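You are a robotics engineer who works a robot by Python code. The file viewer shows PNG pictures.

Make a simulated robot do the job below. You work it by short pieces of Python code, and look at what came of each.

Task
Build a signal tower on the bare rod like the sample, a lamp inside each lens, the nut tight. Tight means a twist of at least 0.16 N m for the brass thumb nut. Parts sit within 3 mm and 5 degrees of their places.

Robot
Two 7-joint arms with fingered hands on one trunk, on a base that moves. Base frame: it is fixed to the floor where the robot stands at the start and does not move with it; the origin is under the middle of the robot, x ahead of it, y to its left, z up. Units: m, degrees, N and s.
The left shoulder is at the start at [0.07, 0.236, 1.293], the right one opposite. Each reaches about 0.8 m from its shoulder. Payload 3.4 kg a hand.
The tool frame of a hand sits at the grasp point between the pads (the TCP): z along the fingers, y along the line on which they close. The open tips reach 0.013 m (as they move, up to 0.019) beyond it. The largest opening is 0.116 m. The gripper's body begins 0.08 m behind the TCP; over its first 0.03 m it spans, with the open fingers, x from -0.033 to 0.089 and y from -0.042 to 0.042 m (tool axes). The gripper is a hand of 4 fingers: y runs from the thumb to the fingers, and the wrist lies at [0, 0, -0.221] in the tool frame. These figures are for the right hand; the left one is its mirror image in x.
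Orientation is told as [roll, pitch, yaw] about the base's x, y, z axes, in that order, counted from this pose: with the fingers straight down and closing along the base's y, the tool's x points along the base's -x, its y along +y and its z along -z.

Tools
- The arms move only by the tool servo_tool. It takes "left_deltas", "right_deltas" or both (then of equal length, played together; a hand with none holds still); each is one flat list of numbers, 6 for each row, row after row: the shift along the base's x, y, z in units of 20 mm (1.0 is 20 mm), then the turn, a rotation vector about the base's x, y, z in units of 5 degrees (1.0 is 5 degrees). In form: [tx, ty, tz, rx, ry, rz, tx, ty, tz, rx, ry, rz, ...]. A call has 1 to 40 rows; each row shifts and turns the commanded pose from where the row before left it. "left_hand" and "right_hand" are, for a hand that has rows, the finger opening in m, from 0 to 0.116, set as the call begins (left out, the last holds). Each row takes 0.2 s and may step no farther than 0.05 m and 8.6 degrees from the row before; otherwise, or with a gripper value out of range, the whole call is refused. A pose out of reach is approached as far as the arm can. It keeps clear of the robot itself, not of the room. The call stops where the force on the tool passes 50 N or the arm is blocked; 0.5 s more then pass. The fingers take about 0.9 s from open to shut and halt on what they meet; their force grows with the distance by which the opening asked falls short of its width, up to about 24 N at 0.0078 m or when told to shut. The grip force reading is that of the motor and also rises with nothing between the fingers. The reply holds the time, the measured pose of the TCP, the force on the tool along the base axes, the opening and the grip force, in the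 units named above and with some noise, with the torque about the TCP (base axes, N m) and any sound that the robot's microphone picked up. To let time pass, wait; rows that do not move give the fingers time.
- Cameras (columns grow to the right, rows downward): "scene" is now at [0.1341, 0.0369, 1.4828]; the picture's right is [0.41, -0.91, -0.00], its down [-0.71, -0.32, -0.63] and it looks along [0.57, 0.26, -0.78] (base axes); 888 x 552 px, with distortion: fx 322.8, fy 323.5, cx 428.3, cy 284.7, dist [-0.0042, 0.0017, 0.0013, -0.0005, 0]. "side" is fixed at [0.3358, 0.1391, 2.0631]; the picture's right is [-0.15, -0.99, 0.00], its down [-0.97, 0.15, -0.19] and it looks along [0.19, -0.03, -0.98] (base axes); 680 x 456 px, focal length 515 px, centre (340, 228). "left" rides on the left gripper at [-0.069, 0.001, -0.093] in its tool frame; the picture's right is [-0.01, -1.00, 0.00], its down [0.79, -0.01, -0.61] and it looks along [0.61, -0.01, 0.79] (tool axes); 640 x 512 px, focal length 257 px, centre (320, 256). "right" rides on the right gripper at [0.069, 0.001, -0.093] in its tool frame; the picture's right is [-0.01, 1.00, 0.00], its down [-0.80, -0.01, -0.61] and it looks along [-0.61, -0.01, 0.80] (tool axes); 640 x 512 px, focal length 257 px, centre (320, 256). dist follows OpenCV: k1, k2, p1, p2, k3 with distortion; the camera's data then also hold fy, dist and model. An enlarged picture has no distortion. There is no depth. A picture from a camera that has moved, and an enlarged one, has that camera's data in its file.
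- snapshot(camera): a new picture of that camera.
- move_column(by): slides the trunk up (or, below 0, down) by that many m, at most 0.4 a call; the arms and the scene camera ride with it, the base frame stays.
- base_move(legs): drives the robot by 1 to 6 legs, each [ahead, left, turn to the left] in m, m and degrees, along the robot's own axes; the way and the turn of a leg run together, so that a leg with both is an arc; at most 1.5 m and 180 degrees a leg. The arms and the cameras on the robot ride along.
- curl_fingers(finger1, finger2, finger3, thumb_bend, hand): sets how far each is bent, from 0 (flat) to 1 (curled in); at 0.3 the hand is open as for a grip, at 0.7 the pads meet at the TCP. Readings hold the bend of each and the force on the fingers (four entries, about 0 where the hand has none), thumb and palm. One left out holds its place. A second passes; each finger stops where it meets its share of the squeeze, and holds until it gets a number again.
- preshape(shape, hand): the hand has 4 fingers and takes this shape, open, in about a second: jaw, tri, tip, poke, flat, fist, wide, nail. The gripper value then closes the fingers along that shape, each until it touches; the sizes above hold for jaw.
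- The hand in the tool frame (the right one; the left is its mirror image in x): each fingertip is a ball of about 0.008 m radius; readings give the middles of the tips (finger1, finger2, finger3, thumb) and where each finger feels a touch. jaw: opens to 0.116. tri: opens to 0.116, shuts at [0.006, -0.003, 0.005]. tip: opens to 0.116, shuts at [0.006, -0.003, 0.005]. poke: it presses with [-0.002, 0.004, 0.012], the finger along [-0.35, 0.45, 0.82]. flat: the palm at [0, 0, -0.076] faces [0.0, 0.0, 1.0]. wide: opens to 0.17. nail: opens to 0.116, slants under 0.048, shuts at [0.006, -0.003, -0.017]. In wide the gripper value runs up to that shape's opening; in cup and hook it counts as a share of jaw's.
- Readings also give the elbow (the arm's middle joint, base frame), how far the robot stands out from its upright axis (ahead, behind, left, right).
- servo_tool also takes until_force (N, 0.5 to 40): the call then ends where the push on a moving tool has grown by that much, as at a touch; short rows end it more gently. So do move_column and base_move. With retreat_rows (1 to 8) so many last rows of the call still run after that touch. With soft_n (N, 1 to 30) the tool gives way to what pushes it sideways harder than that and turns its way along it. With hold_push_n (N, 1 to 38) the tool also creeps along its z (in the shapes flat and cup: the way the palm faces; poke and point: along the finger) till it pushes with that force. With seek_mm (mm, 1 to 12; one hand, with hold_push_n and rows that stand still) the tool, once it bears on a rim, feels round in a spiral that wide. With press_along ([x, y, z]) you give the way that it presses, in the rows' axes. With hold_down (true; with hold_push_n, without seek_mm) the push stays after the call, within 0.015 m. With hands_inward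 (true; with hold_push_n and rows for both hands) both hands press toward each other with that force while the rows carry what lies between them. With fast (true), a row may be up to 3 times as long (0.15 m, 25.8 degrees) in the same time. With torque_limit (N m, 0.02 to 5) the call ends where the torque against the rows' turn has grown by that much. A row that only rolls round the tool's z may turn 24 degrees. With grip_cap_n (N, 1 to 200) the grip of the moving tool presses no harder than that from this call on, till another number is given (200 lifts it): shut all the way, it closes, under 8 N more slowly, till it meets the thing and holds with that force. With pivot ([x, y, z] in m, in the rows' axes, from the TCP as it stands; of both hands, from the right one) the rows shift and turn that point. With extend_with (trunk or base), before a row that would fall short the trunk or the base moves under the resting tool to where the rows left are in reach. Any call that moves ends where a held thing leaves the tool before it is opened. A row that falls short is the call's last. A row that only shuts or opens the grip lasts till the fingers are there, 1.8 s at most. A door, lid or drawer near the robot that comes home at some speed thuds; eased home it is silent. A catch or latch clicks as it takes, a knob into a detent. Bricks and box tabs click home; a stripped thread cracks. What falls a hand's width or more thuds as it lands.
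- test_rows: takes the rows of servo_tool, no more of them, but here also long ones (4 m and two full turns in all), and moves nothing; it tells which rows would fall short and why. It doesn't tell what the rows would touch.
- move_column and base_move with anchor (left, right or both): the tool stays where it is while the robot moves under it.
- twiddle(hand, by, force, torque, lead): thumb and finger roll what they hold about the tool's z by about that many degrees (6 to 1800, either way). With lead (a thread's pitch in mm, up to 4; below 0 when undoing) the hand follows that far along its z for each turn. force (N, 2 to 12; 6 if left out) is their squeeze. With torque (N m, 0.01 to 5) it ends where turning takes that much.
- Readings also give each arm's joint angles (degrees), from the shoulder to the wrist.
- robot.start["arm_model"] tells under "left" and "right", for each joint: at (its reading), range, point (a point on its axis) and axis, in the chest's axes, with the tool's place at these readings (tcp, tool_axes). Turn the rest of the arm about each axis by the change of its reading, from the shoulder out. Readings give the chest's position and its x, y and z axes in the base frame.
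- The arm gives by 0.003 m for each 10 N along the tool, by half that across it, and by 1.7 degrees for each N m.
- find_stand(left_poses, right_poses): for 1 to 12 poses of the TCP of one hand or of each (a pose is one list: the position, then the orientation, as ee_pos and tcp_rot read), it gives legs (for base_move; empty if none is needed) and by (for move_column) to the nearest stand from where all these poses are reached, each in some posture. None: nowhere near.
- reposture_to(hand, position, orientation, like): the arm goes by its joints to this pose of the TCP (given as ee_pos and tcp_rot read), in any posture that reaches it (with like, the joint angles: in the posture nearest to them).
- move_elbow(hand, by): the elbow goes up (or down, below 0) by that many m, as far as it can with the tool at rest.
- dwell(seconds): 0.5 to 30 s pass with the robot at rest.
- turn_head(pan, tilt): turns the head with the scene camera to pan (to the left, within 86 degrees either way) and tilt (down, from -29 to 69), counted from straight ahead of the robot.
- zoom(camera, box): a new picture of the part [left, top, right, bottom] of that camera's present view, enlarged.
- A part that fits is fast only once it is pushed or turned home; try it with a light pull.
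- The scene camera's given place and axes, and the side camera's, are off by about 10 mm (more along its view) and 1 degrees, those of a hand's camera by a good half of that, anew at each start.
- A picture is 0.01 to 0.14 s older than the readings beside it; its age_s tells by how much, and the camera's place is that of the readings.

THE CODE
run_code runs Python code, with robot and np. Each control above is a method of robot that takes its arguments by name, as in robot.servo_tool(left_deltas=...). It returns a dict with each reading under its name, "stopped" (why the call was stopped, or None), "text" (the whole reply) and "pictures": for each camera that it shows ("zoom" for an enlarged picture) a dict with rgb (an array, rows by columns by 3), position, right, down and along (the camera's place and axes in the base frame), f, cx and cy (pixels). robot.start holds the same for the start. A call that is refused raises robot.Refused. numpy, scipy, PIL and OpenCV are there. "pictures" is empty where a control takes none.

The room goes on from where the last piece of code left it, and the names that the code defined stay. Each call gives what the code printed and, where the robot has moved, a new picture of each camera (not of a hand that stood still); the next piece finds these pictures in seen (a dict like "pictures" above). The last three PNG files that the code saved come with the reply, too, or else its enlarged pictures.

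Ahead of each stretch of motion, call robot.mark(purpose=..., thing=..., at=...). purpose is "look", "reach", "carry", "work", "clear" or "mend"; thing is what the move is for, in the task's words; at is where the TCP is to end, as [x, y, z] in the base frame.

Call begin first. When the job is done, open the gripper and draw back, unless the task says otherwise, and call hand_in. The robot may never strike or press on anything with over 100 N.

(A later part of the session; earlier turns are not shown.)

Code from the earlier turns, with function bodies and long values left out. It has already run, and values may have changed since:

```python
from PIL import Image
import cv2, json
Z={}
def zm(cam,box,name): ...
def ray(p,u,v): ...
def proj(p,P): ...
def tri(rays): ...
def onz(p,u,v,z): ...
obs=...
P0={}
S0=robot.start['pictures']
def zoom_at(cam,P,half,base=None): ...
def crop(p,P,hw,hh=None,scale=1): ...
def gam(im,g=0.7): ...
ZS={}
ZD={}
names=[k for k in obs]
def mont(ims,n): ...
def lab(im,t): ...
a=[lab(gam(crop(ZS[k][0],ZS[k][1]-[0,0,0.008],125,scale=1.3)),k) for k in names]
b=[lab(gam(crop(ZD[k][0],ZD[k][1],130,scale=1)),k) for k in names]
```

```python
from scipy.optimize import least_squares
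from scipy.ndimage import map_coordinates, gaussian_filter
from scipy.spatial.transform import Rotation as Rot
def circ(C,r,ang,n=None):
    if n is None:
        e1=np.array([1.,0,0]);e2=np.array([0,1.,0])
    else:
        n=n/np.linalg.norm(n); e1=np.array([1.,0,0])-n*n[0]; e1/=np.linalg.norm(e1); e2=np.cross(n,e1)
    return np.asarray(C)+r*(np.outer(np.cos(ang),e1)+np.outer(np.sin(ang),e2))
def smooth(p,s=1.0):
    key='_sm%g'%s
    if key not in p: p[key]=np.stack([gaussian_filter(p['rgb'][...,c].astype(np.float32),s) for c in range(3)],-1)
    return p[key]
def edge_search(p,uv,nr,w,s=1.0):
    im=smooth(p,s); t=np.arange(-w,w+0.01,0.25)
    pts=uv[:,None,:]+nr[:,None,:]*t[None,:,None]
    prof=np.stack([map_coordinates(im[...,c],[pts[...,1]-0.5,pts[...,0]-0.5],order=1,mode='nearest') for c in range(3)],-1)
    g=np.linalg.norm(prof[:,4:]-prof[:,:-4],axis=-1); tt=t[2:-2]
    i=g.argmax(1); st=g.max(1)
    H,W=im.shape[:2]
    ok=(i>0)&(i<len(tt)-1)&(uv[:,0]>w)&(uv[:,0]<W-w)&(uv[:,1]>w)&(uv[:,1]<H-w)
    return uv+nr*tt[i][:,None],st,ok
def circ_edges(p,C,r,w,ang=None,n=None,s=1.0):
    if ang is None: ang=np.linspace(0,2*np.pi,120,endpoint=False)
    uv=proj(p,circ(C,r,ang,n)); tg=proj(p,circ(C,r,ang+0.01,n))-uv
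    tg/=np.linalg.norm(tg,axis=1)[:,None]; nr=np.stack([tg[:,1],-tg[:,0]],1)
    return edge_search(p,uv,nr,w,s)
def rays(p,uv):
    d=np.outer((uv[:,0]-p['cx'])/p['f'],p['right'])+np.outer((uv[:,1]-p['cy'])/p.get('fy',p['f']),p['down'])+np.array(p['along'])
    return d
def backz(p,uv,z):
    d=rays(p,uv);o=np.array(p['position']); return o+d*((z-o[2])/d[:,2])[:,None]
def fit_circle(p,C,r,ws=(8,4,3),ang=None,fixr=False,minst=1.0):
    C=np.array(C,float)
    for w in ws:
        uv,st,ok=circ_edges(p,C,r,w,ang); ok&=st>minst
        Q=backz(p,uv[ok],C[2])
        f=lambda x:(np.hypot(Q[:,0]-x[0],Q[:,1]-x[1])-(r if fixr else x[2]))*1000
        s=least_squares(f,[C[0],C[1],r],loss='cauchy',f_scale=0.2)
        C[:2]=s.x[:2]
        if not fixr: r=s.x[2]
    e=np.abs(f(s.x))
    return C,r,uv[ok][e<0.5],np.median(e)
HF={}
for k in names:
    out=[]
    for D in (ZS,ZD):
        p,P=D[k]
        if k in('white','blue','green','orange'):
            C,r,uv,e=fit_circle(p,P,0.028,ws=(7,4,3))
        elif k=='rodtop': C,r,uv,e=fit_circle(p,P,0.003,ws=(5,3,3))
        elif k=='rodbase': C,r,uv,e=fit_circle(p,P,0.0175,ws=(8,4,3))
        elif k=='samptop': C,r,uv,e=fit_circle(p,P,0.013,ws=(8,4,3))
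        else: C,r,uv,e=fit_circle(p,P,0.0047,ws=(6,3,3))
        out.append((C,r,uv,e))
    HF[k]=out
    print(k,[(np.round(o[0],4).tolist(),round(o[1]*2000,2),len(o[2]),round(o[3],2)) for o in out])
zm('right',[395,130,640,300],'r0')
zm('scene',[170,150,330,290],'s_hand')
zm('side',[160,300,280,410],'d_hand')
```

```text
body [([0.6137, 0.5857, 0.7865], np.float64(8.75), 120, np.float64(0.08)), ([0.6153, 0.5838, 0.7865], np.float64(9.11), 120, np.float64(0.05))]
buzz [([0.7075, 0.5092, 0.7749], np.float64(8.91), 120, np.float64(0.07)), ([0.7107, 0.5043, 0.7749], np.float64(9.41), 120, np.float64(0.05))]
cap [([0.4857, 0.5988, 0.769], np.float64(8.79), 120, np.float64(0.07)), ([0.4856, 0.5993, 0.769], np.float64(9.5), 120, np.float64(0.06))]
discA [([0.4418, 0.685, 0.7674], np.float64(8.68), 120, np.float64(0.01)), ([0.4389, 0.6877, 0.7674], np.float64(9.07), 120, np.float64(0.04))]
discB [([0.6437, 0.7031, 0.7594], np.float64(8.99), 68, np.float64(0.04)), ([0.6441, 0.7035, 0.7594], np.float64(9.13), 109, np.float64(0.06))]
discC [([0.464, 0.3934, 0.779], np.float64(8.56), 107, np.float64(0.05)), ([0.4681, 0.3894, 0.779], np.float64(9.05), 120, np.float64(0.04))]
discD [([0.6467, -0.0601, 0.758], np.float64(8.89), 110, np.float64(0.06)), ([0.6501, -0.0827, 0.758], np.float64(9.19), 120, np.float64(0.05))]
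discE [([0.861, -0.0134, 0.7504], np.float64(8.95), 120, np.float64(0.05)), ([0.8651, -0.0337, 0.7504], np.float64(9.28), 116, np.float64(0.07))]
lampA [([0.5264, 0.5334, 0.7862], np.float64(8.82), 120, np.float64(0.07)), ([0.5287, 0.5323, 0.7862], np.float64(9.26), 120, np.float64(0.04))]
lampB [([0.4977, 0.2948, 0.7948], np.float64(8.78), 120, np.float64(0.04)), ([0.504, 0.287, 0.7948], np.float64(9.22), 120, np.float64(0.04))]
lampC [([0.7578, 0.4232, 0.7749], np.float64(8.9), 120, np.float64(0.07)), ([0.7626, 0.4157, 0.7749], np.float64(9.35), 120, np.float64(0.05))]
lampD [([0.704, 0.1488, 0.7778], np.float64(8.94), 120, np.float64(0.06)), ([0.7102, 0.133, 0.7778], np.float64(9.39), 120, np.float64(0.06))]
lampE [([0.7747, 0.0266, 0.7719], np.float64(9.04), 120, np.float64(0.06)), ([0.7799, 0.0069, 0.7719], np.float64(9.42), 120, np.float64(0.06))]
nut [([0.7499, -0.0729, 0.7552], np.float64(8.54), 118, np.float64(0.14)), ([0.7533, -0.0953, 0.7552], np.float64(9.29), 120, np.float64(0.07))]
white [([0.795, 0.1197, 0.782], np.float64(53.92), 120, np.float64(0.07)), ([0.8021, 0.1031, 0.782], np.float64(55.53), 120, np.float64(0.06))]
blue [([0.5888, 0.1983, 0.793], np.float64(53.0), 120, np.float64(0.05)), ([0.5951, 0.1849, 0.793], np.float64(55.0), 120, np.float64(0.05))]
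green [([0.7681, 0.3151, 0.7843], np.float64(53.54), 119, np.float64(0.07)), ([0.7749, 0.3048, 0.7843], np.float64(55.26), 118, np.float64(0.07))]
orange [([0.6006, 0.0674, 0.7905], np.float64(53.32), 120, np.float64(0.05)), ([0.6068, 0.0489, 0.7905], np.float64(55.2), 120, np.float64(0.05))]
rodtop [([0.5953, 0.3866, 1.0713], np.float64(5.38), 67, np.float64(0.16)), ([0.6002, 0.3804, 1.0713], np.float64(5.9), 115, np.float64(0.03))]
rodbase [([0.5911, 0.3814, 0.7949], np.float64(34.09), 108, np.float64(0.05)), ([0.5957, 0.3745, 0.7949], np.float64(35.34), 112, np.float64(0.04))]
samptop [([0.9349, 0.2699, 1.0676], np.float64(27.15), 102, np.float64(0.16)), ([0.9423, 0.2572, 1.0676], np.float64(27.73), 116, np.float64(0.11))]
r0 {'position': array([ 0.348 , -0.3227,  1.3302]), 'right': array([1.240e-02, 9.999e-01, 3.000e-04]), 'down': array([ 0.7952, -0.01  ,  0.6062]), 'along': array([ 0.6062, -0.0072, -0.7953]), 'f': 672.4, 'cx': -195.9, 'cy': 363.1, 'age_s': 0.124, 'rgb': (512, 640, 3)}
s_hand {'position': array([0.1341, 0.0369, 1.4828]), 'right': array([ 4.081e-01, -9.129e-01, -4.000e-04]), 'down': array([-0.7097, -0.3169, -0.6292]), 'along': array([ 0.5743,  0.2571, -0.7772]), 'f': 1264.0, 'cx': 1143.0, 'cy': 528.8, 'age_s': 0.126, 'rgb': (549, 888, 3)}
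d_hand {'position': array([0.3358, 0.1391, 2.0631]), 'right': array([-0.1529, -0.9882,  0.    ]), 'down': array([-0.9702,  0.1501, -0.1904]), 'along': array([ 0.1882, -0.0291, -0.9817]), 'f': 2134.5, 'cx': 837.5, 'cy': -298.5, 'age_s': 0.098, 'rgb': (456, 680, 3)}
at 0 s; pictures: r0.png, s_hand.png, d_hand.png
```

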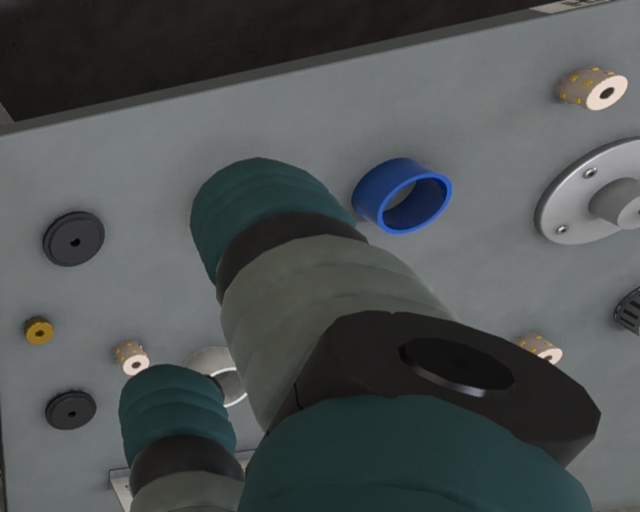

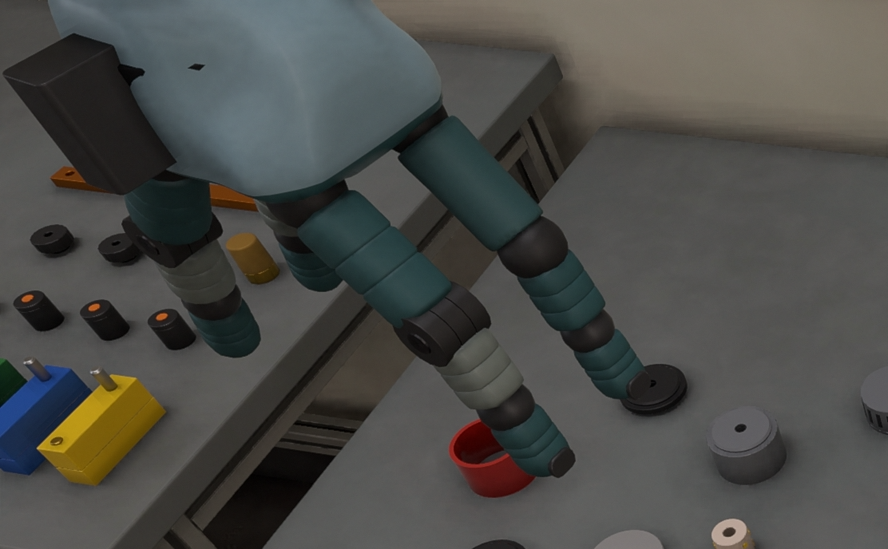

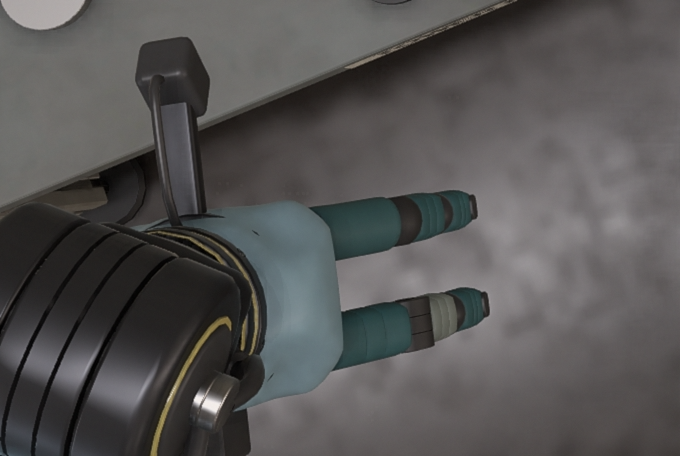

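```python
# right camera observations (centres of top holes)
robs={'discD':(75.5,242.5),'nut':(39,333.5),'discE':(71.5,413.5),'lampE':(136,365),'blue':(416,203),'lampB':(607,92.5)}
ZR={}
for k,(u,v) in robs.items():
    P=onz(Z['r0'],u,v,P0[k][2]); p=zoom_at('right',P,36)
    if k=='blue': o=fit_circle(p,P,0.027,ws=(8,4,3),ang=np.linspace(0,2*np.pi,120))
    elif k.startswith('lamp'): o=fit_circle(p,P,0.0125,ws=(8,4,3))
    else: o=fit_circle(p,P,0.0045,ws=(6,4,3))
    ZR[k]=(p,o); print(k,o[0].round(4),o[1]*2000,len(o[2]),o[3])
cls={k:('disc' if k.startswith('disc') else 'lamp' if k.startswith('lamp') else 'lens' if k in('white','blue','green','orange') else k) for k in names}
def corr(p,x):
    R=Rot.from_rotvec(x[3:6]).as_matrix()
    q=dict(p); q['position']=np.array(p['position'])+x[:3]
    for a in('right','down','along'): q[a]=R@np.array(p[a])
    return q
cl=sorted(set(cls.values()))
def unpack(x):
    cams={'s':x[0:6],'d':x[6:12],'r':x[12:18]}
    zc=dict(zip(cl,x[18:18+len(cl)])); i=18+len(cl)
    xy={k:x[i+2*j:i+2*j+2] for j,k in enumerate(names)}
    return cams,zc,xy,x[-1]
def resid(x):
    cams,zc,xy,Rl=unpack(x); r=[]
    for k in names:
        P=np.r_[xy[k],zc[cls[k]]]
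        for c,D,j in(('s',ZS,0),('d',ZD,1)):
            p=D[k][0]; uv=proj(p,HF[k][j][0])[0]
            w=0.3 if k in('rodtop','samptop','discB') else 1
            r+=list((proj(corr(p,cams[c]),P)[0]-uv)/0.7*w)
            if cls[k]=='lens':
                Q=backz(corr(p,cams[c]),HF[k][j][2],P[2]); r.append((np.hypot(*(Q[:,:2]-Q[:,:2].mean(0)*0-P[:2]).T).mean()-Rl)/0.00008)
        if k in ZR:
            p,o=ZR[k]; r+=list((proj(corr(p,cams['r']),P)[0]-proj(p,o[0])[0])/0.9)
    r+=list((xy['rodtop']-xy['rodbase'])/0.0005)
    r.append((zc['rodtop']-zc['samptop'])/0.003)
    for c,cam,sp,sa in(('s','scene',0.007,0.6),('d','side',0.007,0.6),('r','right',0.004,0.35)):
        p=S0[cam];R=np.array([p['right'],p['down'],p['along']])
        r+=list(R@cams[c][:3]/np.array([sp,sp,2*sp]))+list(cams[c][3:]/np.radians(sa))
    return np.array(r)
x0=np.r_[np.zeros(18),[np.mean([P0[k][2] for k in names if cls[k]==c]) for c in cl],np.concatenate([P0[k][:2] for k in names]),0.027]
s=least_squares(resid,x0,x_scale=0.01)
cams,zc,xy,Rl=unpack(s.x)
print(s.cost,np.abs(s.fun).max(),Rl*2)
for c in cams: print(c,(cams[c][:3]*1000).round(1),np.degrees(cams[c][3:]).round(2))
print({k:round(v,4) for k,v in zc.items()})
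for k in names: print(k,xy[k].round(4))
cov=np.linalg.inv(s.jac.T@s.jac); print(np.sqrt(np.diag(cov))[18:34].round(4))
```

```text
discD [ 0.6448 -0.0707  0.758 ] 9.141013317304054 103 0.056669957371918364
nut [ 0.7508 -0.0823  0.7552] 8.935771509875103 119 0.1408161074108456
discE [ 0.868  -0.0204  0.7504] 9.20623179489615 120 0.07666141551027593
lampE [0.7804 0.0196 0.7719] 26.29135660374779 99 0.09234986443984028
blue [0.5923 0.1946 0.793 ] 51.851947360157475 68 0.2033894069615079
Traceback (most recent call last):
  File "code7", line 6, in <module>
    P=onz(Z['r0'],u,v,P0[k][2]); p=zoom_at('right',P,36)
                                   ~~~~~~~^^^^^^^^^^^^^^
  File "code5", line 8, in zoom_at
    r=robot.zoom(camera=cam,box=[float(u-hw),float(v-half),float(u+hw),float(v+half)])
Refused: 672.3205565343599 is not a number from 0 to 640
at 0 s; pictures: 058_zoom.png, 059_zoom.png, 060_zoom.png
```

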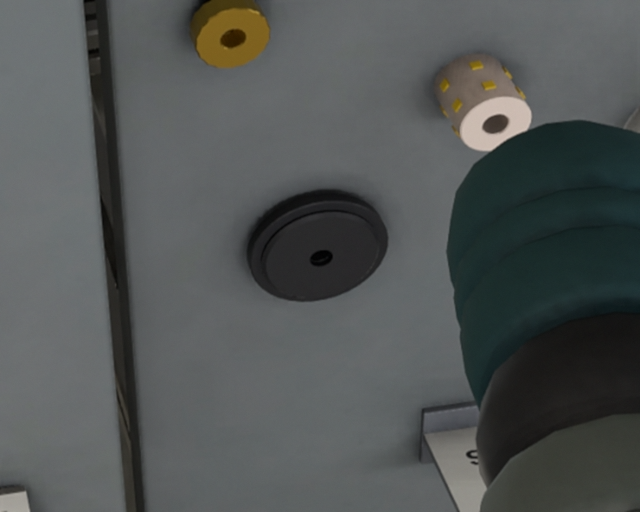

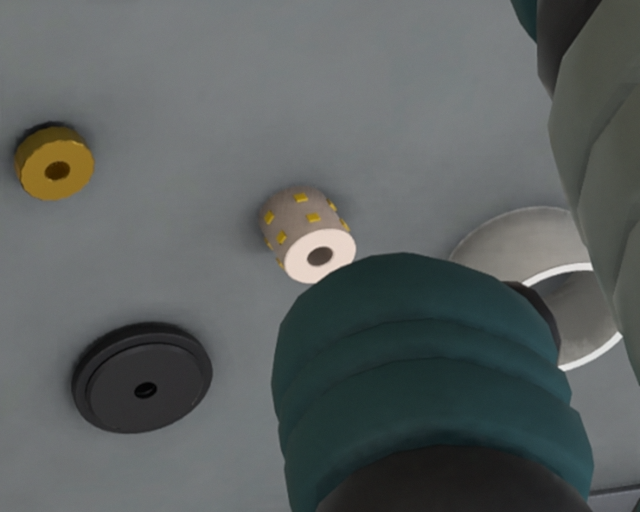

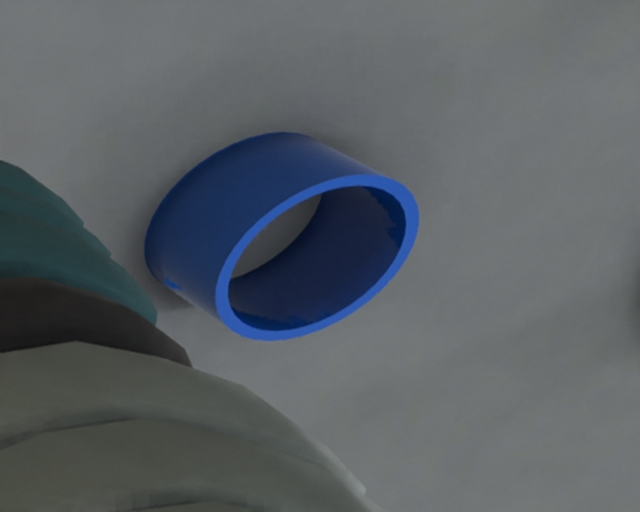

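```python
def zoom_at(cam,P,half,base=None):
    base=base or S0[cam]
    u,v=proj(base,P)[0]
    H,W=base['rgb'].shape[:2]
    hw=half*W/H
    u=np.clip(u,hw,W-hw); v=np.clip(v,half,H-half)
    r=robot.zoom(camera=cam,box=[max(0,float(u-hw)),max(0,float(v-half)),min(W,float(u+hw)),min(H,float(v+half))])
    return r['pictures']['zoom']
ZR={}
for k,(u,v) in robs.items():
    if k=='blue': continue
    P=onz(Z['r0'],u,v,P0[k][2]); p=zoom_at('right',P,36)
    o=fit_circle(p,P,0.0045,ws=(6,4,3))
    ZR[k]=(p,o); print(k,o[0].round(4),o[1]*2000,len(o[2]),o[3])
cls={k:('disc' if k.startswith('disc') else 'lamp' if k.startswith('lamp') else 'lens' if k in('white','blue','green','orange') else k) for k in names}
def corr(p,x):
    R=Rot.from_rotvec(x[3:6]).as_matrix()
    q=dict(p); q['position']=np.array(p['position'])+x[:3]
    for a in('right','down','along'): q[a]=R@np.array(p[a])
    return q
cl=sorted(set(cls.values()))
def unpack(x):
    cams={'s':x[0:6],'d':x[6:12],'r':x[12:18]}
    zc=dict(zip(cl,x[18:18+len(cl)])); i=18+len(cl)
    xy={k:x[i+2*j:i+2*j+2] for j,k in enumerate(names)}
    return cams,zc,xy,x[-1]
def resid(x):
    cams,zc,xy,Rl=unpack(x); r=[]
    for k in names:
        P=np.r_[xy[k],zc[cls[k]]]
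        for c,D,j in(('s',ZS,0),('d',ZD,1)):
            p=D[k][0]; uv=proj(p,HF[k][j][0])[0]
            w=0.3 if k in('rodtop','samptop','discB') else 1
            r+=list((proj(corr(p,cams[c]),P)[0]-uv)/0.7*w)
            if cls[k]=='lens':
                Q=backz(corr(p,cams[c]),HF[k][j][2],P[2]); r.append((np.hypot(*(Q[:,:2]-P[:2]).T).mean()-Rl)/0.00008)
        if k in ZR:
            p,o=ZR[k]; r+=list((proj(corr(p,cams['r']),P)[0]-proj(p,o[0])[0])/0.9)
    r+=list((xy['rodtop']-xy['rodbase'])/0.0005)
    r.append((zc['rodtop']-zc['samptop'])/0.003)
    for c,cam,sp,sa in(('s','scene',0.007,0.6),('d','side',0.007,0.6),('r','right',0.004,0.35)):
        p=S0[cam];R=np.array([p['right'],p['down'],p['along']])
        r+=list(R@cams[c][:3]/np.array([sp,sp,2*sp]))+list(cams[c][3:]/np.radians(sa))
    return np.array(r)
x0=np.r_[np.zeros(18),[np.mean([P0[k][2] for k in names if cls[k]==c]) for c in cl],np.concatenate([P0[k][:2] for k in names]),0.027]
s=least_squares(resid,x0,x_scale=0.01)
cams,zc,xy,Rl=unpack(s.x)
print(s.cost,np.abs(s.fun).max(),Rl*2)
for c in cams: print(c,(cams[c][:3]*1000).round(1),np.degrees(cams[c][3:]).round(2))
print({k:round(v,4) for k,v in zc.items()})
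for k in names: print(k,xy[k].round(4))
cov=np.linalg.inv(s.jac.T@s.jac); print(np.sqrt(np.diag(cov))[18:34].round(4))
Image.fromarray(np.zeros((8,8,3),np.uint8)).save('n.png')
```

```text
discD [ 0.6448 -0.0707  0.758 ] 9.145116222532781 103 0.05662076546956128
nut [ 0.7508 -0.0823  0.7552] 8.974315308744796 120 0.10824405769908765
discE [ 0.868  -0.0204  0.7504] 9.188576660905182 120 0.07556166588656163
lampE [0.7805 0.0197 0.7719] 9.356114396910069 120 0.07543716884477955
lampB [0.5036 0.2913 0.7948] 9.046189796261373 120 0.047523314324587895
9.801026535081105 1.9030380951093806 0.05564145700470352
s [-13.7 -12.6  20. ] [ 0.35  0.05 -0.5 ]
d [-2.7  2.5  1.5] [ 0.45 -0.08 -0.93]
r [ 5.3  1.6 -6.4] [-0.57 -0.08  0.33]
{'body': np.float64(0.781), 'buzz': np.float64(0.7716), 'cap': np.float64(0.7558), 'disc': np.float64(0.7558), 'lamp': np.float64(0.7725), 'lens': np.float64(0.7799), 'nut': np.float64(0.7583), 'rodbase': np.float64(0.7837), 'rodtop': np.float64(1.0778), 'samptop': np.float64(1.0808)}
body [0.6241 0.5955]
buzz [0.7183 0.513 ]
cap [0.4945 0.6161]
discA [0.4486 0.7061]
discB [0.6548 0.7155]
discC [0.4742 0.4051]
discD [ 0.6463 -0.0756]
discE [ 0.8596 -0.0289]
lampA [0.5371 0.5475]
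lampB [0.5089 0.2997]
lampC [0.7685 0.4227]
lampD [0.7113 0.1395]
lampE [0.7771 0.0123]
nut [ 0.7477 -0.0888]
white [0.8021 0.1081]
blue [0.5981 0.1937]
green [0.7794 0.3112]
orange [0.607  0.0562]
rodtop [0.6019 0.3856]
rodbase [0.6018 0.3855]
samptop [0.9368 0.2566]
[0.0107 0.0108 0.011  0.0109 0.0108 0.0107 0.0109 0.0106 0.0077 0.0076
 0.0069 0.0104 0.0076 0.0095 0.0061 0.0105]
at 0 s; pictures: n.png
```

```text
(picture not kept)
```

```python
CS=cams['s'].copy();CD=cams['d'].copy()
POS={k:np.r_[xy[k],zc[cls[k]]] for k in names}
pd=corr(Z['d_left'],CD)
C,r,uv,e=fit_circle(pd,onz(pd,94.5,311,zc['lens']),0.0278,ws=(5,3,3)); print('red',C,r,e); POS['red']=C
sd=corr(S0['side'],CD)
for n,(u,v) in {'FL':(56,383),'FR':(448,224),'BR':(352,14),'BL':(0,143)}.items(): print(n,onz(sd,u,v,0.746).round(3))
print('base front',onz(sd,395,348,0.2).round(3),onz(sd,395,348,0.1).round(3),onz(sd,333,385,0.2).round(3))
# silhouettes: height profile along the near generatrix
def profile(p,C,r,z0,z1,n=400):
    o=np.array(p['position']); d=o[:2]-C[:2]; a0=np.arctan2(d[1],d[0])
    zs=np.linspace(z0,z1,n); acc=0
    for da in np.linspace(-0.3,0.3,15):
        P=np.c_[np.full(n,C[0]+r*np.cos(a0+da)),np.full(n,C[1]+r*np.sin(a0+da)),zs]
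        uv=proj(p,P); im=smooth(p,0.7)
        acc=acc+np.stack([map_coordinates(im[...,c],[uv[:,1]-.5,uv[:,0]-.5],order=1) for c in range(3)],-1)
    acc/=15; g=np.linalg.norm(acc[2:]-acc[:-2],axis=1)
    from scipy.signal import find_peaks
    pk,_=find_peaks(g,height=max(0.5,g.max()*0.06),distance=5)
    return [(round(zs[i+1]*1000,1),round(float(g[i]),1)) for i in pk]
for k,r in(('body',.0278),('buzz',.0278),('cap',.0278),('discC',.0278),('discD',.0278),('discD',.0238),('lampD',.0128),('lampE',.0128),('white',.0278),('green',.0278),('nut',.0135),('rodbase',.0178)):
    print(k,r,profile(corr(ZS[k][0],CS),POS[k],r,0.74,POS[k][2]+0.004,200))
for k,rr in(('lampD',[.0128]),('discD',[.0278,.0235]),('nut',[.0135]),('white',[.024]),('cap',[.0278]),('buzz',[.0278]),('body',[.0278,.0235])):
    for r in rr:
        o=fit_circle(corr(ZD[k][0],CD),POS[k],r,ws=(5,3,2)); print(k,round(o[1]*2000,2),(o[0]-POS[k]).round(4),len(o[2]))
print('sample',profile(corr(Z['s_sample'],CS),POS['samptop'],.0278,0.77,1.085,700))
print('rod',profile(corr(ZS['rodtop'][0],CS),POS['rodtop'],.004,1.05,1.082,200))
```

```text
red [0.53397431 0.77164618 0.77993284] 0.027872804848092198 0.13723394592535765
FL [0.322 0.867 0.746]
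FR [ 0.55  -0.171  0.746]
BR [ 1.191 -0.029  0.746]
BL [0.975 0.977 0.746]
base front [ 0.234 -0.023  0.2  ] [ 0.229 -0.032  0.1  ] [0.147 0.213 0.2  ]
body 0.0278 [(np.float64(744.3), 11.0), (np.float64(777.5), 23.7), (np.float64(778.7), 5.2), (np.float64(780.2), 3.7), (np.float64(782.3), 21.9), (np.float64(783.6), 33.4)]
buzz 0.0278 [(np.float64(740.9), 1.4), (np.float64(744.3), 9.9), (np.float64(747.0), 11.4), (np.float64(748.2), 8.3), (np.float64(749.7), 1.3), (np.float64(752.2), 4.3), (np.float64(767.0), 5.8), (np.float64(771.5), 20.2)]
cap 0.0278 [(np.float64(743.9), 3.9), (np.float64(755.8), 20.3), (np.float64(757.0), 3.8)]
discC 0.0278 [(np.float64(740.9), 1.3), (np.float64(744.1), 6.4), (np.float64(746.5), 1.4), (np.float64(752.1), 6.4), (np.float64(753.6), 1.7), (np.float64(759.1), 6.6)]
discD 0.0278 [(np.float64(744.5), 8.4), (np.float64(752.3), 4.8), (np.float64(759.1), 6.8)]
discD 0.0238 [(np.float64(746.3), 4.6), (np.float64(753.1), 6.9), (np.float64(754.5), 7.7), (np.float64(758.2), 0.9)]
lampD 0.0128 [(np.float64(743.3), 4.7), (np.float64(744.8), 4.1), (np.float64(746.2), 2.0), (np.float64(749.0), 2.1), (np.float64(752.6), 2.7), (np.float64(765.5), 2.7), (np.float64(772.2), 31.4)]
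lampE 0.0128 [(np.float64(743.5), 4.4), (np.float64(744.8), 4.6), (np.float64(749.3), 4.2), (np.float64(752.8), 5.1), (np.float64(754.1), 4.2), (np.float64(762.4), 3.6), (np.float64(765.7), 4.3), (np.float64(766.9), 4.2), (np.float64(772.2), 30.7)]
white 0.0278 [(np.float64(744.0), 13.6), (np.float64(745.5), 7.8), (np.float64(778.6), 5.6), (np.float64(780.0), 42.2)]
green 0.0278 [(np.float64(744.2), 22.8), (np.float64(748.6), 1.4), (np.float64(749.9), 1.7), (np.float64(778.6), 1.5), (np.float64(780.0), 16.9)]
nut 0.0135 [(np.float64(740.7), 1.2), (np.float64(741.5), 1.0), (np.float64(744.9), 9.1), (np.float64(749.1), 10.2), (np.float64(757.9), 11.4), (np.float64(759.3), 1.6)]
rodbase 0.0178 [(np.float64(753.4), 4.1), (np.float64(755.8), 36.7), (np.float64(757.5), 4.0), (np.float64(759.2), 3.1), (np.float64(760.6), 2.9), (np.float64(783.7), 25.9)]
lampD 25.72 [0. 0. 0.] 120
discD 55.1 [-0.0005  0.0004  0.    ] 114
discD 47.46 [-0.0006  0.0005  0.    ] 120
nut 26.63 [-0.  0.  0.] 118
white 48.57 [-0.     -0.0001  0.    ] 120
cap 55.16 [0. 0. 0.] 120
buzz 55.17 [-0.0001 -0.0001  0.    ] 113
body 55.09 [-0.0009 -0.0014  0.    ] 119
body 46.25 [-0.0006 -0.0009  0.    ] 91
sample [(np.float64(784.4), 7.1), (np.float64(817.3), 44.7), (np.float64(820.0), 7.1), (np.float64(853.8), 57.2), (np.float64(859.2), 27.5), (np.float64(895.3), 20.9), (np.float64(900.7), 22.1), (np.float64(937.2), 16.4), (np.float64(942.6), 51.2), (np.float64(979.1), 43.0), (np.float64(984.5), 35.7), (np.float64(1020.6), 28.4), (np.float64(1026.0), 31.8), (np.float64(1030.5), 15.0), (np.float64(1034.5), 17.6), (np.float64(1049.4), 17.2), (np.float64(1053.9), 16.7), (np.float64(1065.6), 72.3), (np.float64(1075.1), 37.6), (np.float64(1079.6), 17.5), (np.float64(1083.6), 4.6)]
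rod [(np.float64(1062.1), 53.2), (np.float64(1063.2), 55.8), (np.float64(1064.0), 22.0), (np.float64(1065.6), 21.2), (np.float64(1066.9), 14.4), (np.float64(1067.7), 18.4), (np.float64(1069.5), 17.7), (np.float64(1070.7), 10.6), (np.float64(1071.9), 18.2), (np.float64(1073.2), 14.1), (np.float64(1074.4), 18.3), (np.float64(1075.6), 16.0), (np.float64(1076.4), 18.7), (np.float64(1078.3), 45.0), (np.float64(1080.4), 13.3), (np.float64(1081.2), 15.3)]
at 0 s; pictures: none, as the robot has not moved
```

```python
ZT=0.744
AM=robot.start['arm_model']
def fk(hand,q,allp=False):
    m=AM[hand]; R=np.eye(3); t=np.zeros(3); pts=[]
    for i in range(7):
        a=np.array(m['axis'][i]);a/=np.linalg.norm(a); p=np.array(m['point'][i])
        pts.append(R@p+t)
        Ri=Rot.from_rotvec(a*np.radians(q[i]-m['at'][i])).as_matrix()
        t=t+R@(p-Ri@p); R=R@Ri
    P=R@np.array(m['tcp'])+t; Rt=R@np.array(m['tool_axes']).T
    return (P,Rt,np.array(pts)) if allp else (P,Rt)
def toolR(hand,psi,th):
    psi,th=np.radians([psi,th])
    z=np.array([np.sin(th)*np.cos(psi),np.sin(th)*np.sin(psi),-np.cos(th)])
    c=np.array([-np.cos(th)*np.cos(psi),-np.cos(th)*np.sin(psi),-np.sin(th)])
    x=c if hand=='right' else -c
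    return np.stack([x,np.cross(z,x),z],1)
R00=np.diag([-1.,1,-1])
def rpy2R(e): return Rot.from_euler('xyz',e,degrees=True).as_matrix()@R00
def R2rpy(R): return Rot.from_matrix(R@R00.T).as_euler('xyz',degrees=True)
def ik(hand,P,R,q0):
    rg=np.array(AM[hand]['range']); mid=rg.mean(1); hw=(rg[:,1]-rg[:,0])/2
    def f(q):
        p,r=fk(hand,q); return np.r_[(p-P)*1000,Rot.from_matrix(r@R.T).as_rotvec()*300,0.5*((q-mid)/hw)**3]
    s=least_squares(f,np.clip(q0,rg[:,0]+1,rg[:,1]-1),bounds=(rg[:,0],rg[:,1]))
    return s.x,np.linalg.norm(s.fun[:6]),np.min(np.minimum(s.x-rg[:,0],rg[:,1]-s.x))
HD=12.4; Ru=Rot.from_euler('z',HD,degrees=True).as_matrix()
ROD=POS['rodtop'].copy()
for k in POS: print(k,(Ru.T@(POS[k]-[*ROD[:2],ZT])).round(3))
tests={'left':[('rod',1.13,-35),('rod',0.81,-35),('body',.77,-10),('discA',.755,-5),('discB',.755,-5),('discC',.755,-45),('lampC',.765,-50),('red',.77,0),('buzz',.76,-25)],
'right':[('rod',1.13,35),('rod',0.84,35),('discE',.755,-10),('discD',.755,0),('nut',.755,-5),('green',.77,20),('lampB',.765,35),('white',.77,0)]}
for d,zc_ in((0.44,1.29),(0.44,1.22),(0.47,1.22)):
    print('---',d,zc_)
    B=np.r_[ROD[:2],0]-Ru@np.array([d,0.04,0])+[0,0,zc_]
    for h in tests:
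        q0=np.array(AM[h]['at']); 
        if h=='left': q0[6]=90
        else: q0[6]=-90
        for k,z,psi in tests[h]:
            P=np.r_[(ROD if k=='rod' else POS[k])[:2],z]
            q,e,mg=ik(h,Ru.T@(P-B),toolR(h,psi,36),q0)
            print(h,k,z,q.round(0),round(e,1),round(mg))
```

```text
body [0.067 0.2   0.037]
buzz [0.141 0.1   0.028]
cap [-0.055  0.248  0.012]
discA [-0.081  0.346  0.012]
discB [0.123 0.311 0.012]
discC [-0.12   0.047  0.012]
discD [-0.056 -0.46   0.012]
discE [ 0.163 -0.46   0.012]
lampA [-0.028  0.172  0.028]
lampB [-0.109 -0.064  0.028]
lampC [0.171 0.001 0.028]
lampD [ 0.054 -0.264  0.028]
lampE [ 0.091 -0.402  0.028]
nut [ 0.041 -0.495  0.014]
white [ 0.136 -0.314  0.036]
blue [-0.045 -0.187  0.036]
green [ 0.157 -0.111  0.036]
orange [-0.066 -0.323  0.036]
rodtop [0.    0.    0.334]
rodbase [-0.   -0.    0.04]
samptop [ 0.299 -0.198  0.337]
red [0.017 0.392 0.036]
--- 0.44 1.29
left rod 1.13 [  81.   45.  -77.  131. -118.   76.  141.] 0.0 13
left rod 0.81 [  35.   35.  -82.   99. -164.   45.  136.] 3.1 0
left body 0.77 [   2.   28.  -26.   86. -163.   41.  106.] 0.0 1
left discA 0.755 [ -31.   18.   15.   98. -140.   38.   63.] 0.0 24
left discB 0.755 [  23.   40.  -46.   62. -138.   27.  104.] 0.0 26
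left discC 0.755 [ -28.   16.  -22.  106. -160.   42.   61.] 0.0 4
left lampC 0.765 [ 50.  -4. -66.  11. -86.  31.  28.] 2.7 9
left red 0.77 [ -12.   40.   -5.   83. -139.   33.   89.] 0.0 25
left buzz 0.76 [  38.   25.  -69.   59. -142.   28.  109.] 0.0 22
right rod 1.13 [-66. 147.  72. 126.  70. -54. -22.] 28.4 0
right rod 0.84 [ -66.  147.   24.  125.  164.   21. -138.] 180.2 0
right discE 0.755 [ 36.  33. -52.  38.  47. -23. -71.] 0.0 36
right discD 0.755 [  3.  72. -60.  92. -13. -18.   4.] 0.0 52
right nut 0.755 [ 13.  58. -51.  72.  35. -18. -50.] 0.0 70
right green 0.77 [-66. 147.  24. 109.  21. -17.  20.] 211.9 0
right lampB 0.765 [ -66.  147.   14.  134.  164.   29. -141.] 190.1 0
right white 0.77 [ 26.  34. -50.  68.  21. -37. -50.] 0.0 57
--- 0.44 1.22
left rod 1.13 [-42. 140.  61. 128. -88.  49. 144.] 0.0 7
left rod 0.81 [  24.   36.  -63.  112. -161.   59.  122.] 0.0 3
left body 0.77 [   5.   40.  -31.  101. -159.   51.  117.] 0.0 5
left discA 0.755 [ -36.   17.   21.  113. -142.   49.   68.] 0.0 22
left discB 0.755 [  21.   49.  -42.   80. -140.   37.  111.] 0.0 24
left discC 0.755 [ -27.   26.  -26.  122. -163.   51.   76.] 0.0 1
left lampC 0.765 [  56.   17.  -84.   52. -100.   32.   69.] 0.0 40
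left red 0.77 [ -19.   46.    2.   98. -139.   42.   96.] 0.0 25
left buzz 0.76 [  40.   34.  -68.   77. -143.   40.  115.] 0.0 21
right rod 1.13 [-66. 147.  85. 122.  80. -64. -29.] 20.4 0
right rod 0.84 [-66. 147.  39. 128.  32. -30.   3.] 124.6 0
right discE 0.755 [-66. 147.   1.  91.  -3. -12.  69.] 94.1 0
right discD 0.755 [  5.  85. -60. 108.  -4. -22.   2.] 0.0 36
right nut 0.755 [ 13.  71. -50.  89.  36. -24. -43.] 0.0 55
right green 0.77 [-66. 147.  29. 108.  32. -19.   9.] 158.2 0
right lampB 0.765 [ -66.  147.   16.  137.  164.   33. -141.] 138.7 0
right white 0.77 [-66. 147.  13. 102.  15. -20.  41.] 81.6 0
--- 0.47 1.22
left rod 1.13 [-45. 142.  61. 122. -87.  48. 139.] 0.0 5
left rod 0.81 [  30.   35.  -65.  106. -156.   56.  122.] 0.0 8
left body 0.77 [  15.   41.  -39.   94. -155.   49.  119.] 0.0 9
left discA 0.755 [ -31.   24.   16.  110. -143.   48.   75.] 0.0 21
left discB 0.755 [  34.   48.  -57.   71. -133.   33.  112.] 0.0 31
left discC 0.755 [ -18.   30.  -31.  118. -160.   51.   82.] 0.0 4
left lampC 0.765 [ 58.   7. -81.  33. -89.  34.  52.] 0.0 30
left red 0.77 [  -9.   53.  -10.   92. -137.   39.  103.] 0.0 27
left buzz 0.76 [  48.   30.  -76.   68. -135.   35.  113.] 0.0 29
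right rod 1.13 [-66. 147.  83. 118.  81. -61. -34.] 24.8 0
right rod 0.84 [-66. 147.  40. 124.  35. -27.  -1.] 129.1 0
right discE 0.755 [-66. 147.   2.  88.   5. -10.  61.] 109.1 0
right discD 0.755 [  7.  81. -57. 104.  10. -22. -14.] 0.0 40
right nut 0.755 [ 17.  65. -48.  83.  43. -27. -54.] 0.0 61
right green 0.77 [-66. 147.  30. 106.  36. -17.   4.] 171.0 0
right lampB 0.765 [ -66.  147.   17.  133.  164.   30. -140.] 137.3 0
right white 0.77 [-66. 147.  14.  99.  21. -18.  35.] 94.7 0
at 0 s; pictures: none, as the robot has not moved
```

```python
ST=robot.start
def pose(h,st=None):
    st=st or ST
    return np.array(st[h+'_ee_pos']),rpy2R(st[h+'_tcp_rot'])
def rows_between(seq):
    out=[]
    for (P0_,R0),(P1,R1) in zip(seq[:-1],seq[1:]):
        out+=list((P1-P0_)/0.02)+list(np.degrees(Rot.from_matrix(R1@R0.T).as_rotvec())/5)
    return [float(x) for x in out]
def emu(h,lst,d,v,dz,th=36):
    B=np.r_[ROD[:2],0]-Ru@np.array([d,v,0])+[0,0,dz]
    seq=[pose(h)]
    for k,z,psi in lst:
        P=np.r_[(ROD if k=='rod' else POS[k])[:2],z]
        seq.append((Ru.T@(P-B),toolR(h,psi,th)))
    r=robot.test_rows(**{h+'_deltas':rows_between(seq)})
    return r['text']
L1=[('body',.9,-10),('body',.77,-10),('rod',1.13,-35),('rod',0.81,-35),('discC',.755,-45),('rod',1.13,-35),('lampC',.765,-50),('discA',.755,-5),('discB',.755,-5),('rod',1.13,-35)]
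R1=[('lampB',.9,35),('lampB',.765,35),('rod',1.13,35),('rod',0.84,35),('white',.77,0),('rod',1.13,35),('green',.77,20),('discE',.755,-10),('discD',.755,0),('nut',.755,-5),('rod',1.13,35)]
for d,dz in((0.46,0),(0.46,-0.06)):
    print(d,dz);print(emu('left',L1,d,0.04,dz));print(emu('right',R1,d,0.04,dz))
```

```text
0.46 0
left hand would fall short: row 5, 7 (row 5: joint 5 at its end (1 is at the shoulder); short by 0.117 m and 9.0 degrees; another posture of the arm reaches the last pose; with extend_with the robot looks for a place from which the rows are in reach)
left fingertips at the last pose, as now bent (base frame): [[0.411, -0.007, 1.116], [0.436, -0.024, 1.138], [0.511, 0.084, 1.138], [0.486, 0.101, 1.116]]
right hand would fall short: row 1, 2, 3, 4, 5, 6, 7, 8, 9, 10, 11 (row 1: joint 1, 2 at its end (1 is at the shoulder); short by 0.098 m and 11.0 degrees; another posture of the arm reaches the last pose; with extend_with the robot looks for a place from which the rows are in reach)
right fingertips at the last pose, as now bent (base frame): [[0.41, 0.087, 1.115], [0.436, 0.104, 1.137], [0.511, -0.004, 1.137], [0.486, -0.021, 1.115]]
0.46 -0.06
every row is in reach
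left fingertips at the last pose, as now bent (base frame): [[0.411, -0.007, 1.176], [0.436, -0.024, 1.198], [0.511, 0.084, 1.198], [0.486, 0.101, 1.176]]
right hand would fall short: row 1, 2, 3, 4, 5, 6, 7, 8, 9, 10, 11 (row 1: joint 1, 2, 4 at its end (1 is at the shoulder); short by 0.058 m and 7.0 degrees; another posture of the arm reaches the last pose; with extend_with the robot looks for a place from which the rows are in reach)
right fingertips at the last pose, as now bent (base frame): [[0.41, 0.087, 1.175], [0.436, 0.104, 1.197], [0.511, -0.004, 1.197], [0.486, -0.021, 1.175]]
at 0 s; pictures: scene, side
```

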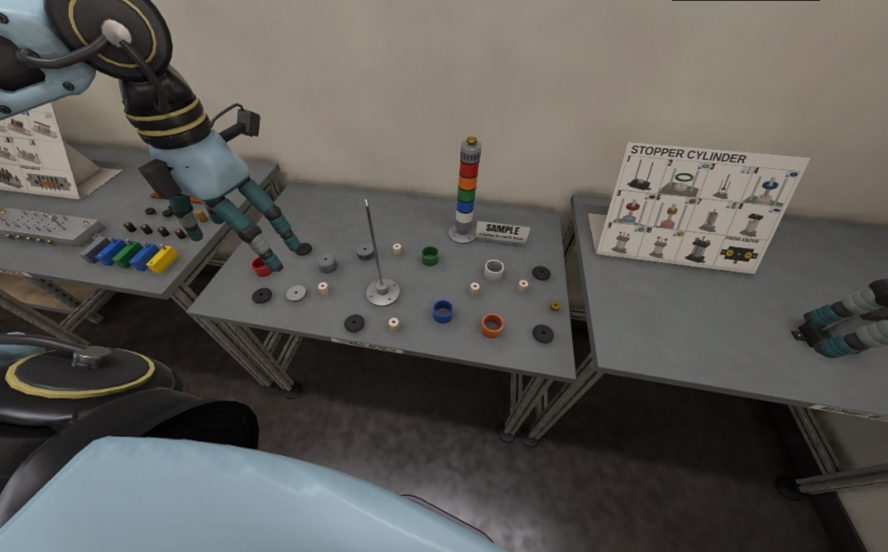

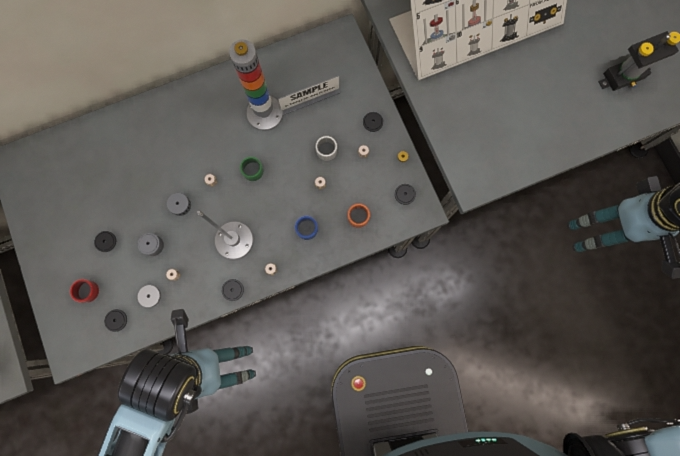

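```python
QN=np.array([20,45,-45,90,25,-45,-65.])
for d,zc_ in((0.46,1.24),):
    print('---',d,zc_)
    B=np.r_[ROD[:2],0]-Ru@np.array([d,0.04,0])+[0,0,zc_]
    for h in tests:
        for k,z,psi in tests[h]:
            P=np.r_[(ROD if k=='rod' else POS[k])[:2],z]
            q,e,mg=ik(h,Ru.T@(P-B),toolR(h,psi,36),QN)
            print(h,k,z,q.round(0),round(e,1),round(mg),fk(h,q,True)[2][3].round(2))
    for h,k,off,psi in(('left','body',[-0.05,0.02,0.16],-15),('right','lampB',[-0.04,-0.12,0.2],30)):
        P=Ru.T@(POS[k]-B)+off
        q,e,mg=ik(h,P,toolR(h,psi,36),QN); print(h,q.round(0),e,mg)
        for t in np.linspace(0,1,11):
            qq=np.array(AM[h]['at'])*(1-t)+q*t; p,r,pts=fk(h,qq,True)
            print('  ',(p+[0,0,zc_]).round(3),r[:,2].round(2),'elbow',(pts[3]+[0,0,zc_]).round(2))
```

```text
--- 0.46 1.24
left rod 1.13 [ 97.  45. -84. 125.  74. -72. -41.] 0.0 19 [0.28 0.41 0.03]
left rod 0.81 [ 26.  33. -63. 105.  20. -55. -60.] 0.0 39 [ 0.18  0.37 -0.21]
left body 0.77 [ 20.  46. -51.  92.  24. -43. -51.] 0.0 52 [ 0.16  0.42 -0.19]
left discA 0.755 [  4.  80. -61. 107.  -7. -22.  -2.] 0.0 37 [ 0.09  0.5  -0.07]
left discB 0.755 [ 30.  46. -53.  69.  44. -32. -70.] 0.0 67 [ 0.19  0.42 -0.17]
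left discC 0.755 [  7.  49. -63. 115.  11. -40. -63.] 0.0 29 [ 0.1   0.42 -0.2 ]
left lampC 0.765 [  52.    5.  -68.   31.   80.  -36. -131.] 0.0 28 [ 0.29  0.24 -0.16]
left red 0.77 [ 12.  70. -51.  90.  37. -23. -47.] 0.0 54 [ 0.11  0.49 -0.11]
left buzz 0.76 [ 39.  27. -63.  66.  40. -37. -75.] 0.0 50 [ 0.24  0.34 -0.19]
right rod 1.13 [101.  27. -88. 116.  72. -72. -32.] 0.0 28 [ 0.32 -0.34  0.05]
right rod 0.84 [ 36.  22. -72. 101.  19. -63. -50.] 0.0 43 [ 0.23 -0.31 -0.21]
right discE 0.755 [ 37.  38. -50.  49.  44. -32. -67.] 0.0 47 [ 0.22 -0.39 -0.17]
right discD 0.755 [  6.  79. -58. 101.   3. -21.  -8.] 0.0 43 [ 0.09 -0.5  -0.08]
right nut 0.755 [ 15.  64. -49.  81.  40. -24. -52.] 0.0 63 [ 0.12 -0.47 -0.13]
right green 0.77 [ 44.  16. -68.  59.  30. -41. -59.] 0.0 39 [ 0.26 -0.28 -0.19]
right lampB 0.765 [  6.  33. -63. 112.  -1. -54. -53.] 0.0 32 [ 0.11 -0.36 -0.24]
right white 0.77 [ 30.  37. -51.  75.  26. -44. -51.] 0.0 60 [ 0.2  -0.38 -0.19]
left [ 31.  76. -52. 126.  45. -53. -48.] 0.0006487198639024285 17.71960644847809
   [0.296 0.367 1.167] [ 0.  0. -1.] elbow [0.02 0.49 1.33]
   [0.324 0.293 1.156] [ 0.06 -0.35 -0.94] elbow [0.04 0.5  1.32]
   [0.35  0.229 1.17 ] [ 0.12 -0.64 -0.76] elbow [0.05 0.5  1.3 ]
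   [0.382 0.185 1.197] [ 0.22 -0.83 -0.51] elbow [0.06 0.51 1.29]
   [0.422 0.167 1.224] [ 0.36 -0.89 -0.27] elbow [0.07 0.51 1.27]
   [0.468 0.172 1.235] [ 0.53 -0.84 -0.09] elbow [0.08 0.51 1.26]
   [0.511 0.194 1.219] [ 0.71 -0.7  -0.03] elbow [0.1  0.51 1.24]
   [0.543 0.221 1.173] [ 0.84 -0.53 -0.12] elbow [0.1  0.51 1.22]
   [0.552 0.245 1.103] [ 0.88 -0.36 -0.31] elbow [0.11 0.51 1.21]
   [0.53  0.258 1.02 ] [ 0.79 -0.24 -0.57] elbow [0.12 0.5  1.19]
   [0.477 0.26  0.941] [ 0.57 -0.15 -0.81] elbow [0.13 0.5  1.17]
right [ 118.   57. -147.  144.   35.  -42.  -12.] 70.38601274586044 2.842170943040401e-14
   [ 0.412 -0.324  1.186] [ 0.  0. -1.] elbow [ 0.14 -0.46  1.38]
   [ 0.409 -0.384  1.154] [ 0.08 -0.03 -1.  ] elbow [ 0.1  -0.48  1.36]
   [ 0.405 -0.417  1.112] [ 0.14 -0.04 -0.99] elbow [ 0.08 -0.5   1.33]
   [ 0.407 -0.417  1.065] [ 0.19 -0.01 -0.98] elbow [ 0.07 -0.51  1.3 ]
   [ 0.416 -0.387  1.023] [ 0.25  0.03 -0.97] elbow [ 0.08 -0.51  1.26]
   [ 0.428 -0.335  0.993] [ 0.31  0.09 -0.95] elbow [ 0.1  -0.51  1.23]
   [ 0.436 -0.272  0.975] [ 0.37  0.15 -0.92] elbow [ 0.13 -0.5   1.22]
   [ 0.433 -0.209  0.967] [ 0.41  0.22 -0.88] elbow [ 0.16 -0.5   1.22]
   [ 0.417 -0.16   0.961] [ 0.44  0.28 -0.86] elbow [ 0.19 -0.48  1.23]
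   [ 0.393 -0.133  0.953] [ 0.44  0.31 -0.84] elbow [ 0.21 -0.47  1.26]
   [ 0.367 -0.135  0.942] [ 0.43  0.31 -0.85] elbow [ 0.22 -0.46  1.3 ]
at 0 s; pictures: none, as the robot has not moved
```

```python
Bt=np.r_[ROD[:2],0]-Ru@np.array([0.46,0.04,0])
x,y,hd=ST['robot x, y, heading']
dv=Rot.from_euler('z',-(HD+hd)/2,degrees=True).as_matrix()@(Bt-[x,y,0])
print(Bt,dv)
lp=Bt+Ru@(np.array(ST['left_ee_pos'])-[0,0,0.05])
robot.mark(purpose='reach',thing='signal tower parts on the bench',at=[float(a) for a in lp])
r=robot.base_move(legs=[[float(dv[0]),float(dv[1]),HD-hd]]); print(r['stopped'])
r=robot.move_column(by=-0.05); ST=r; print(r['text'])
```

```text
[0.16117412 0.24770699 0.        ] [0.18851906 0.22894428 0.        ]
None
time_s: 3.8
left_ee_pos: [0.3761, 0.6762, 1.1686]
left_tcp_rot: [0.0, 0.1, 12.5]
left_wrist_force: [-0.1, -0.7, -0.3]
left_wrist_torque: [-0.03, -0.02, 0.01]
left_width: 0.1162
left_finger_force: 0.0
left_shape: jaw
left_bend: [0.3, 0.3, 0.3, 0.3]
left_finger forces: [0.1, 0.0, 0.0, 0.1, 0.0, 0.0]
left_fingertips: [[-0.0188, 0.0653, 0.0054], [0.0187, 0.0657, 0.0044], [0.0194, -0.066, 0.0045], [-0.0196, -0.066, 0.0042]]
left_joint angles: [41.7, 112.1, -18.1, 128.9, -61.0, 98.6, -60.3]
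left_elbow: [0.081, 0.7401, 1.3326]
right_ee_pos: [0.6382, 0.0265, 1.1876]
right_tcp_rot: [-0.1, 0.1, 12.5]
right_wrist_force: [0.6, 0.2, 0.3]
right_wrist_torque: [-0.03, -0.02, 0.0]
right_width: 0.116
right_finger_force: 0.1
right_shape: jaw
right_bend: [0.3, 0.3, 0.3, 0.3]
right_finger forces: [0.0, 0.0, 0.1, 0.0, 0.1, 0.0]
right_fingertips: [[0.0191, 0.0655, 0.0051], [-0.019, 0.066, 0.0053], [-0.0198, -0.0655, 0.0049], [0.0188, -0.0661, 0.005]]
right_joint angles: [-17.9, 121.8, 32.7, 106.6, 122.2, -91.6, -58.8]
right_elbow: [0.3979, -0.1662, 1.3872]
trunk travel left (down, up): [-0.75, 0.19]
robot x, y, heading: [0.1601, 0.2535, 12.6]
stands out: [0.464, 0.263, 0.568, 0.536]
chest position: [0.1653, 0.2538, 1.2446]
chest axes: [[0.9761, 0.2172, -0.0015], [-0.2172, 0.9761, -0.0003], [0.0014, 0.0006, 1.0]]
head pan, tilt: [24.1, 50.9]
at 4 s; pictures: scene, right, left, side
```

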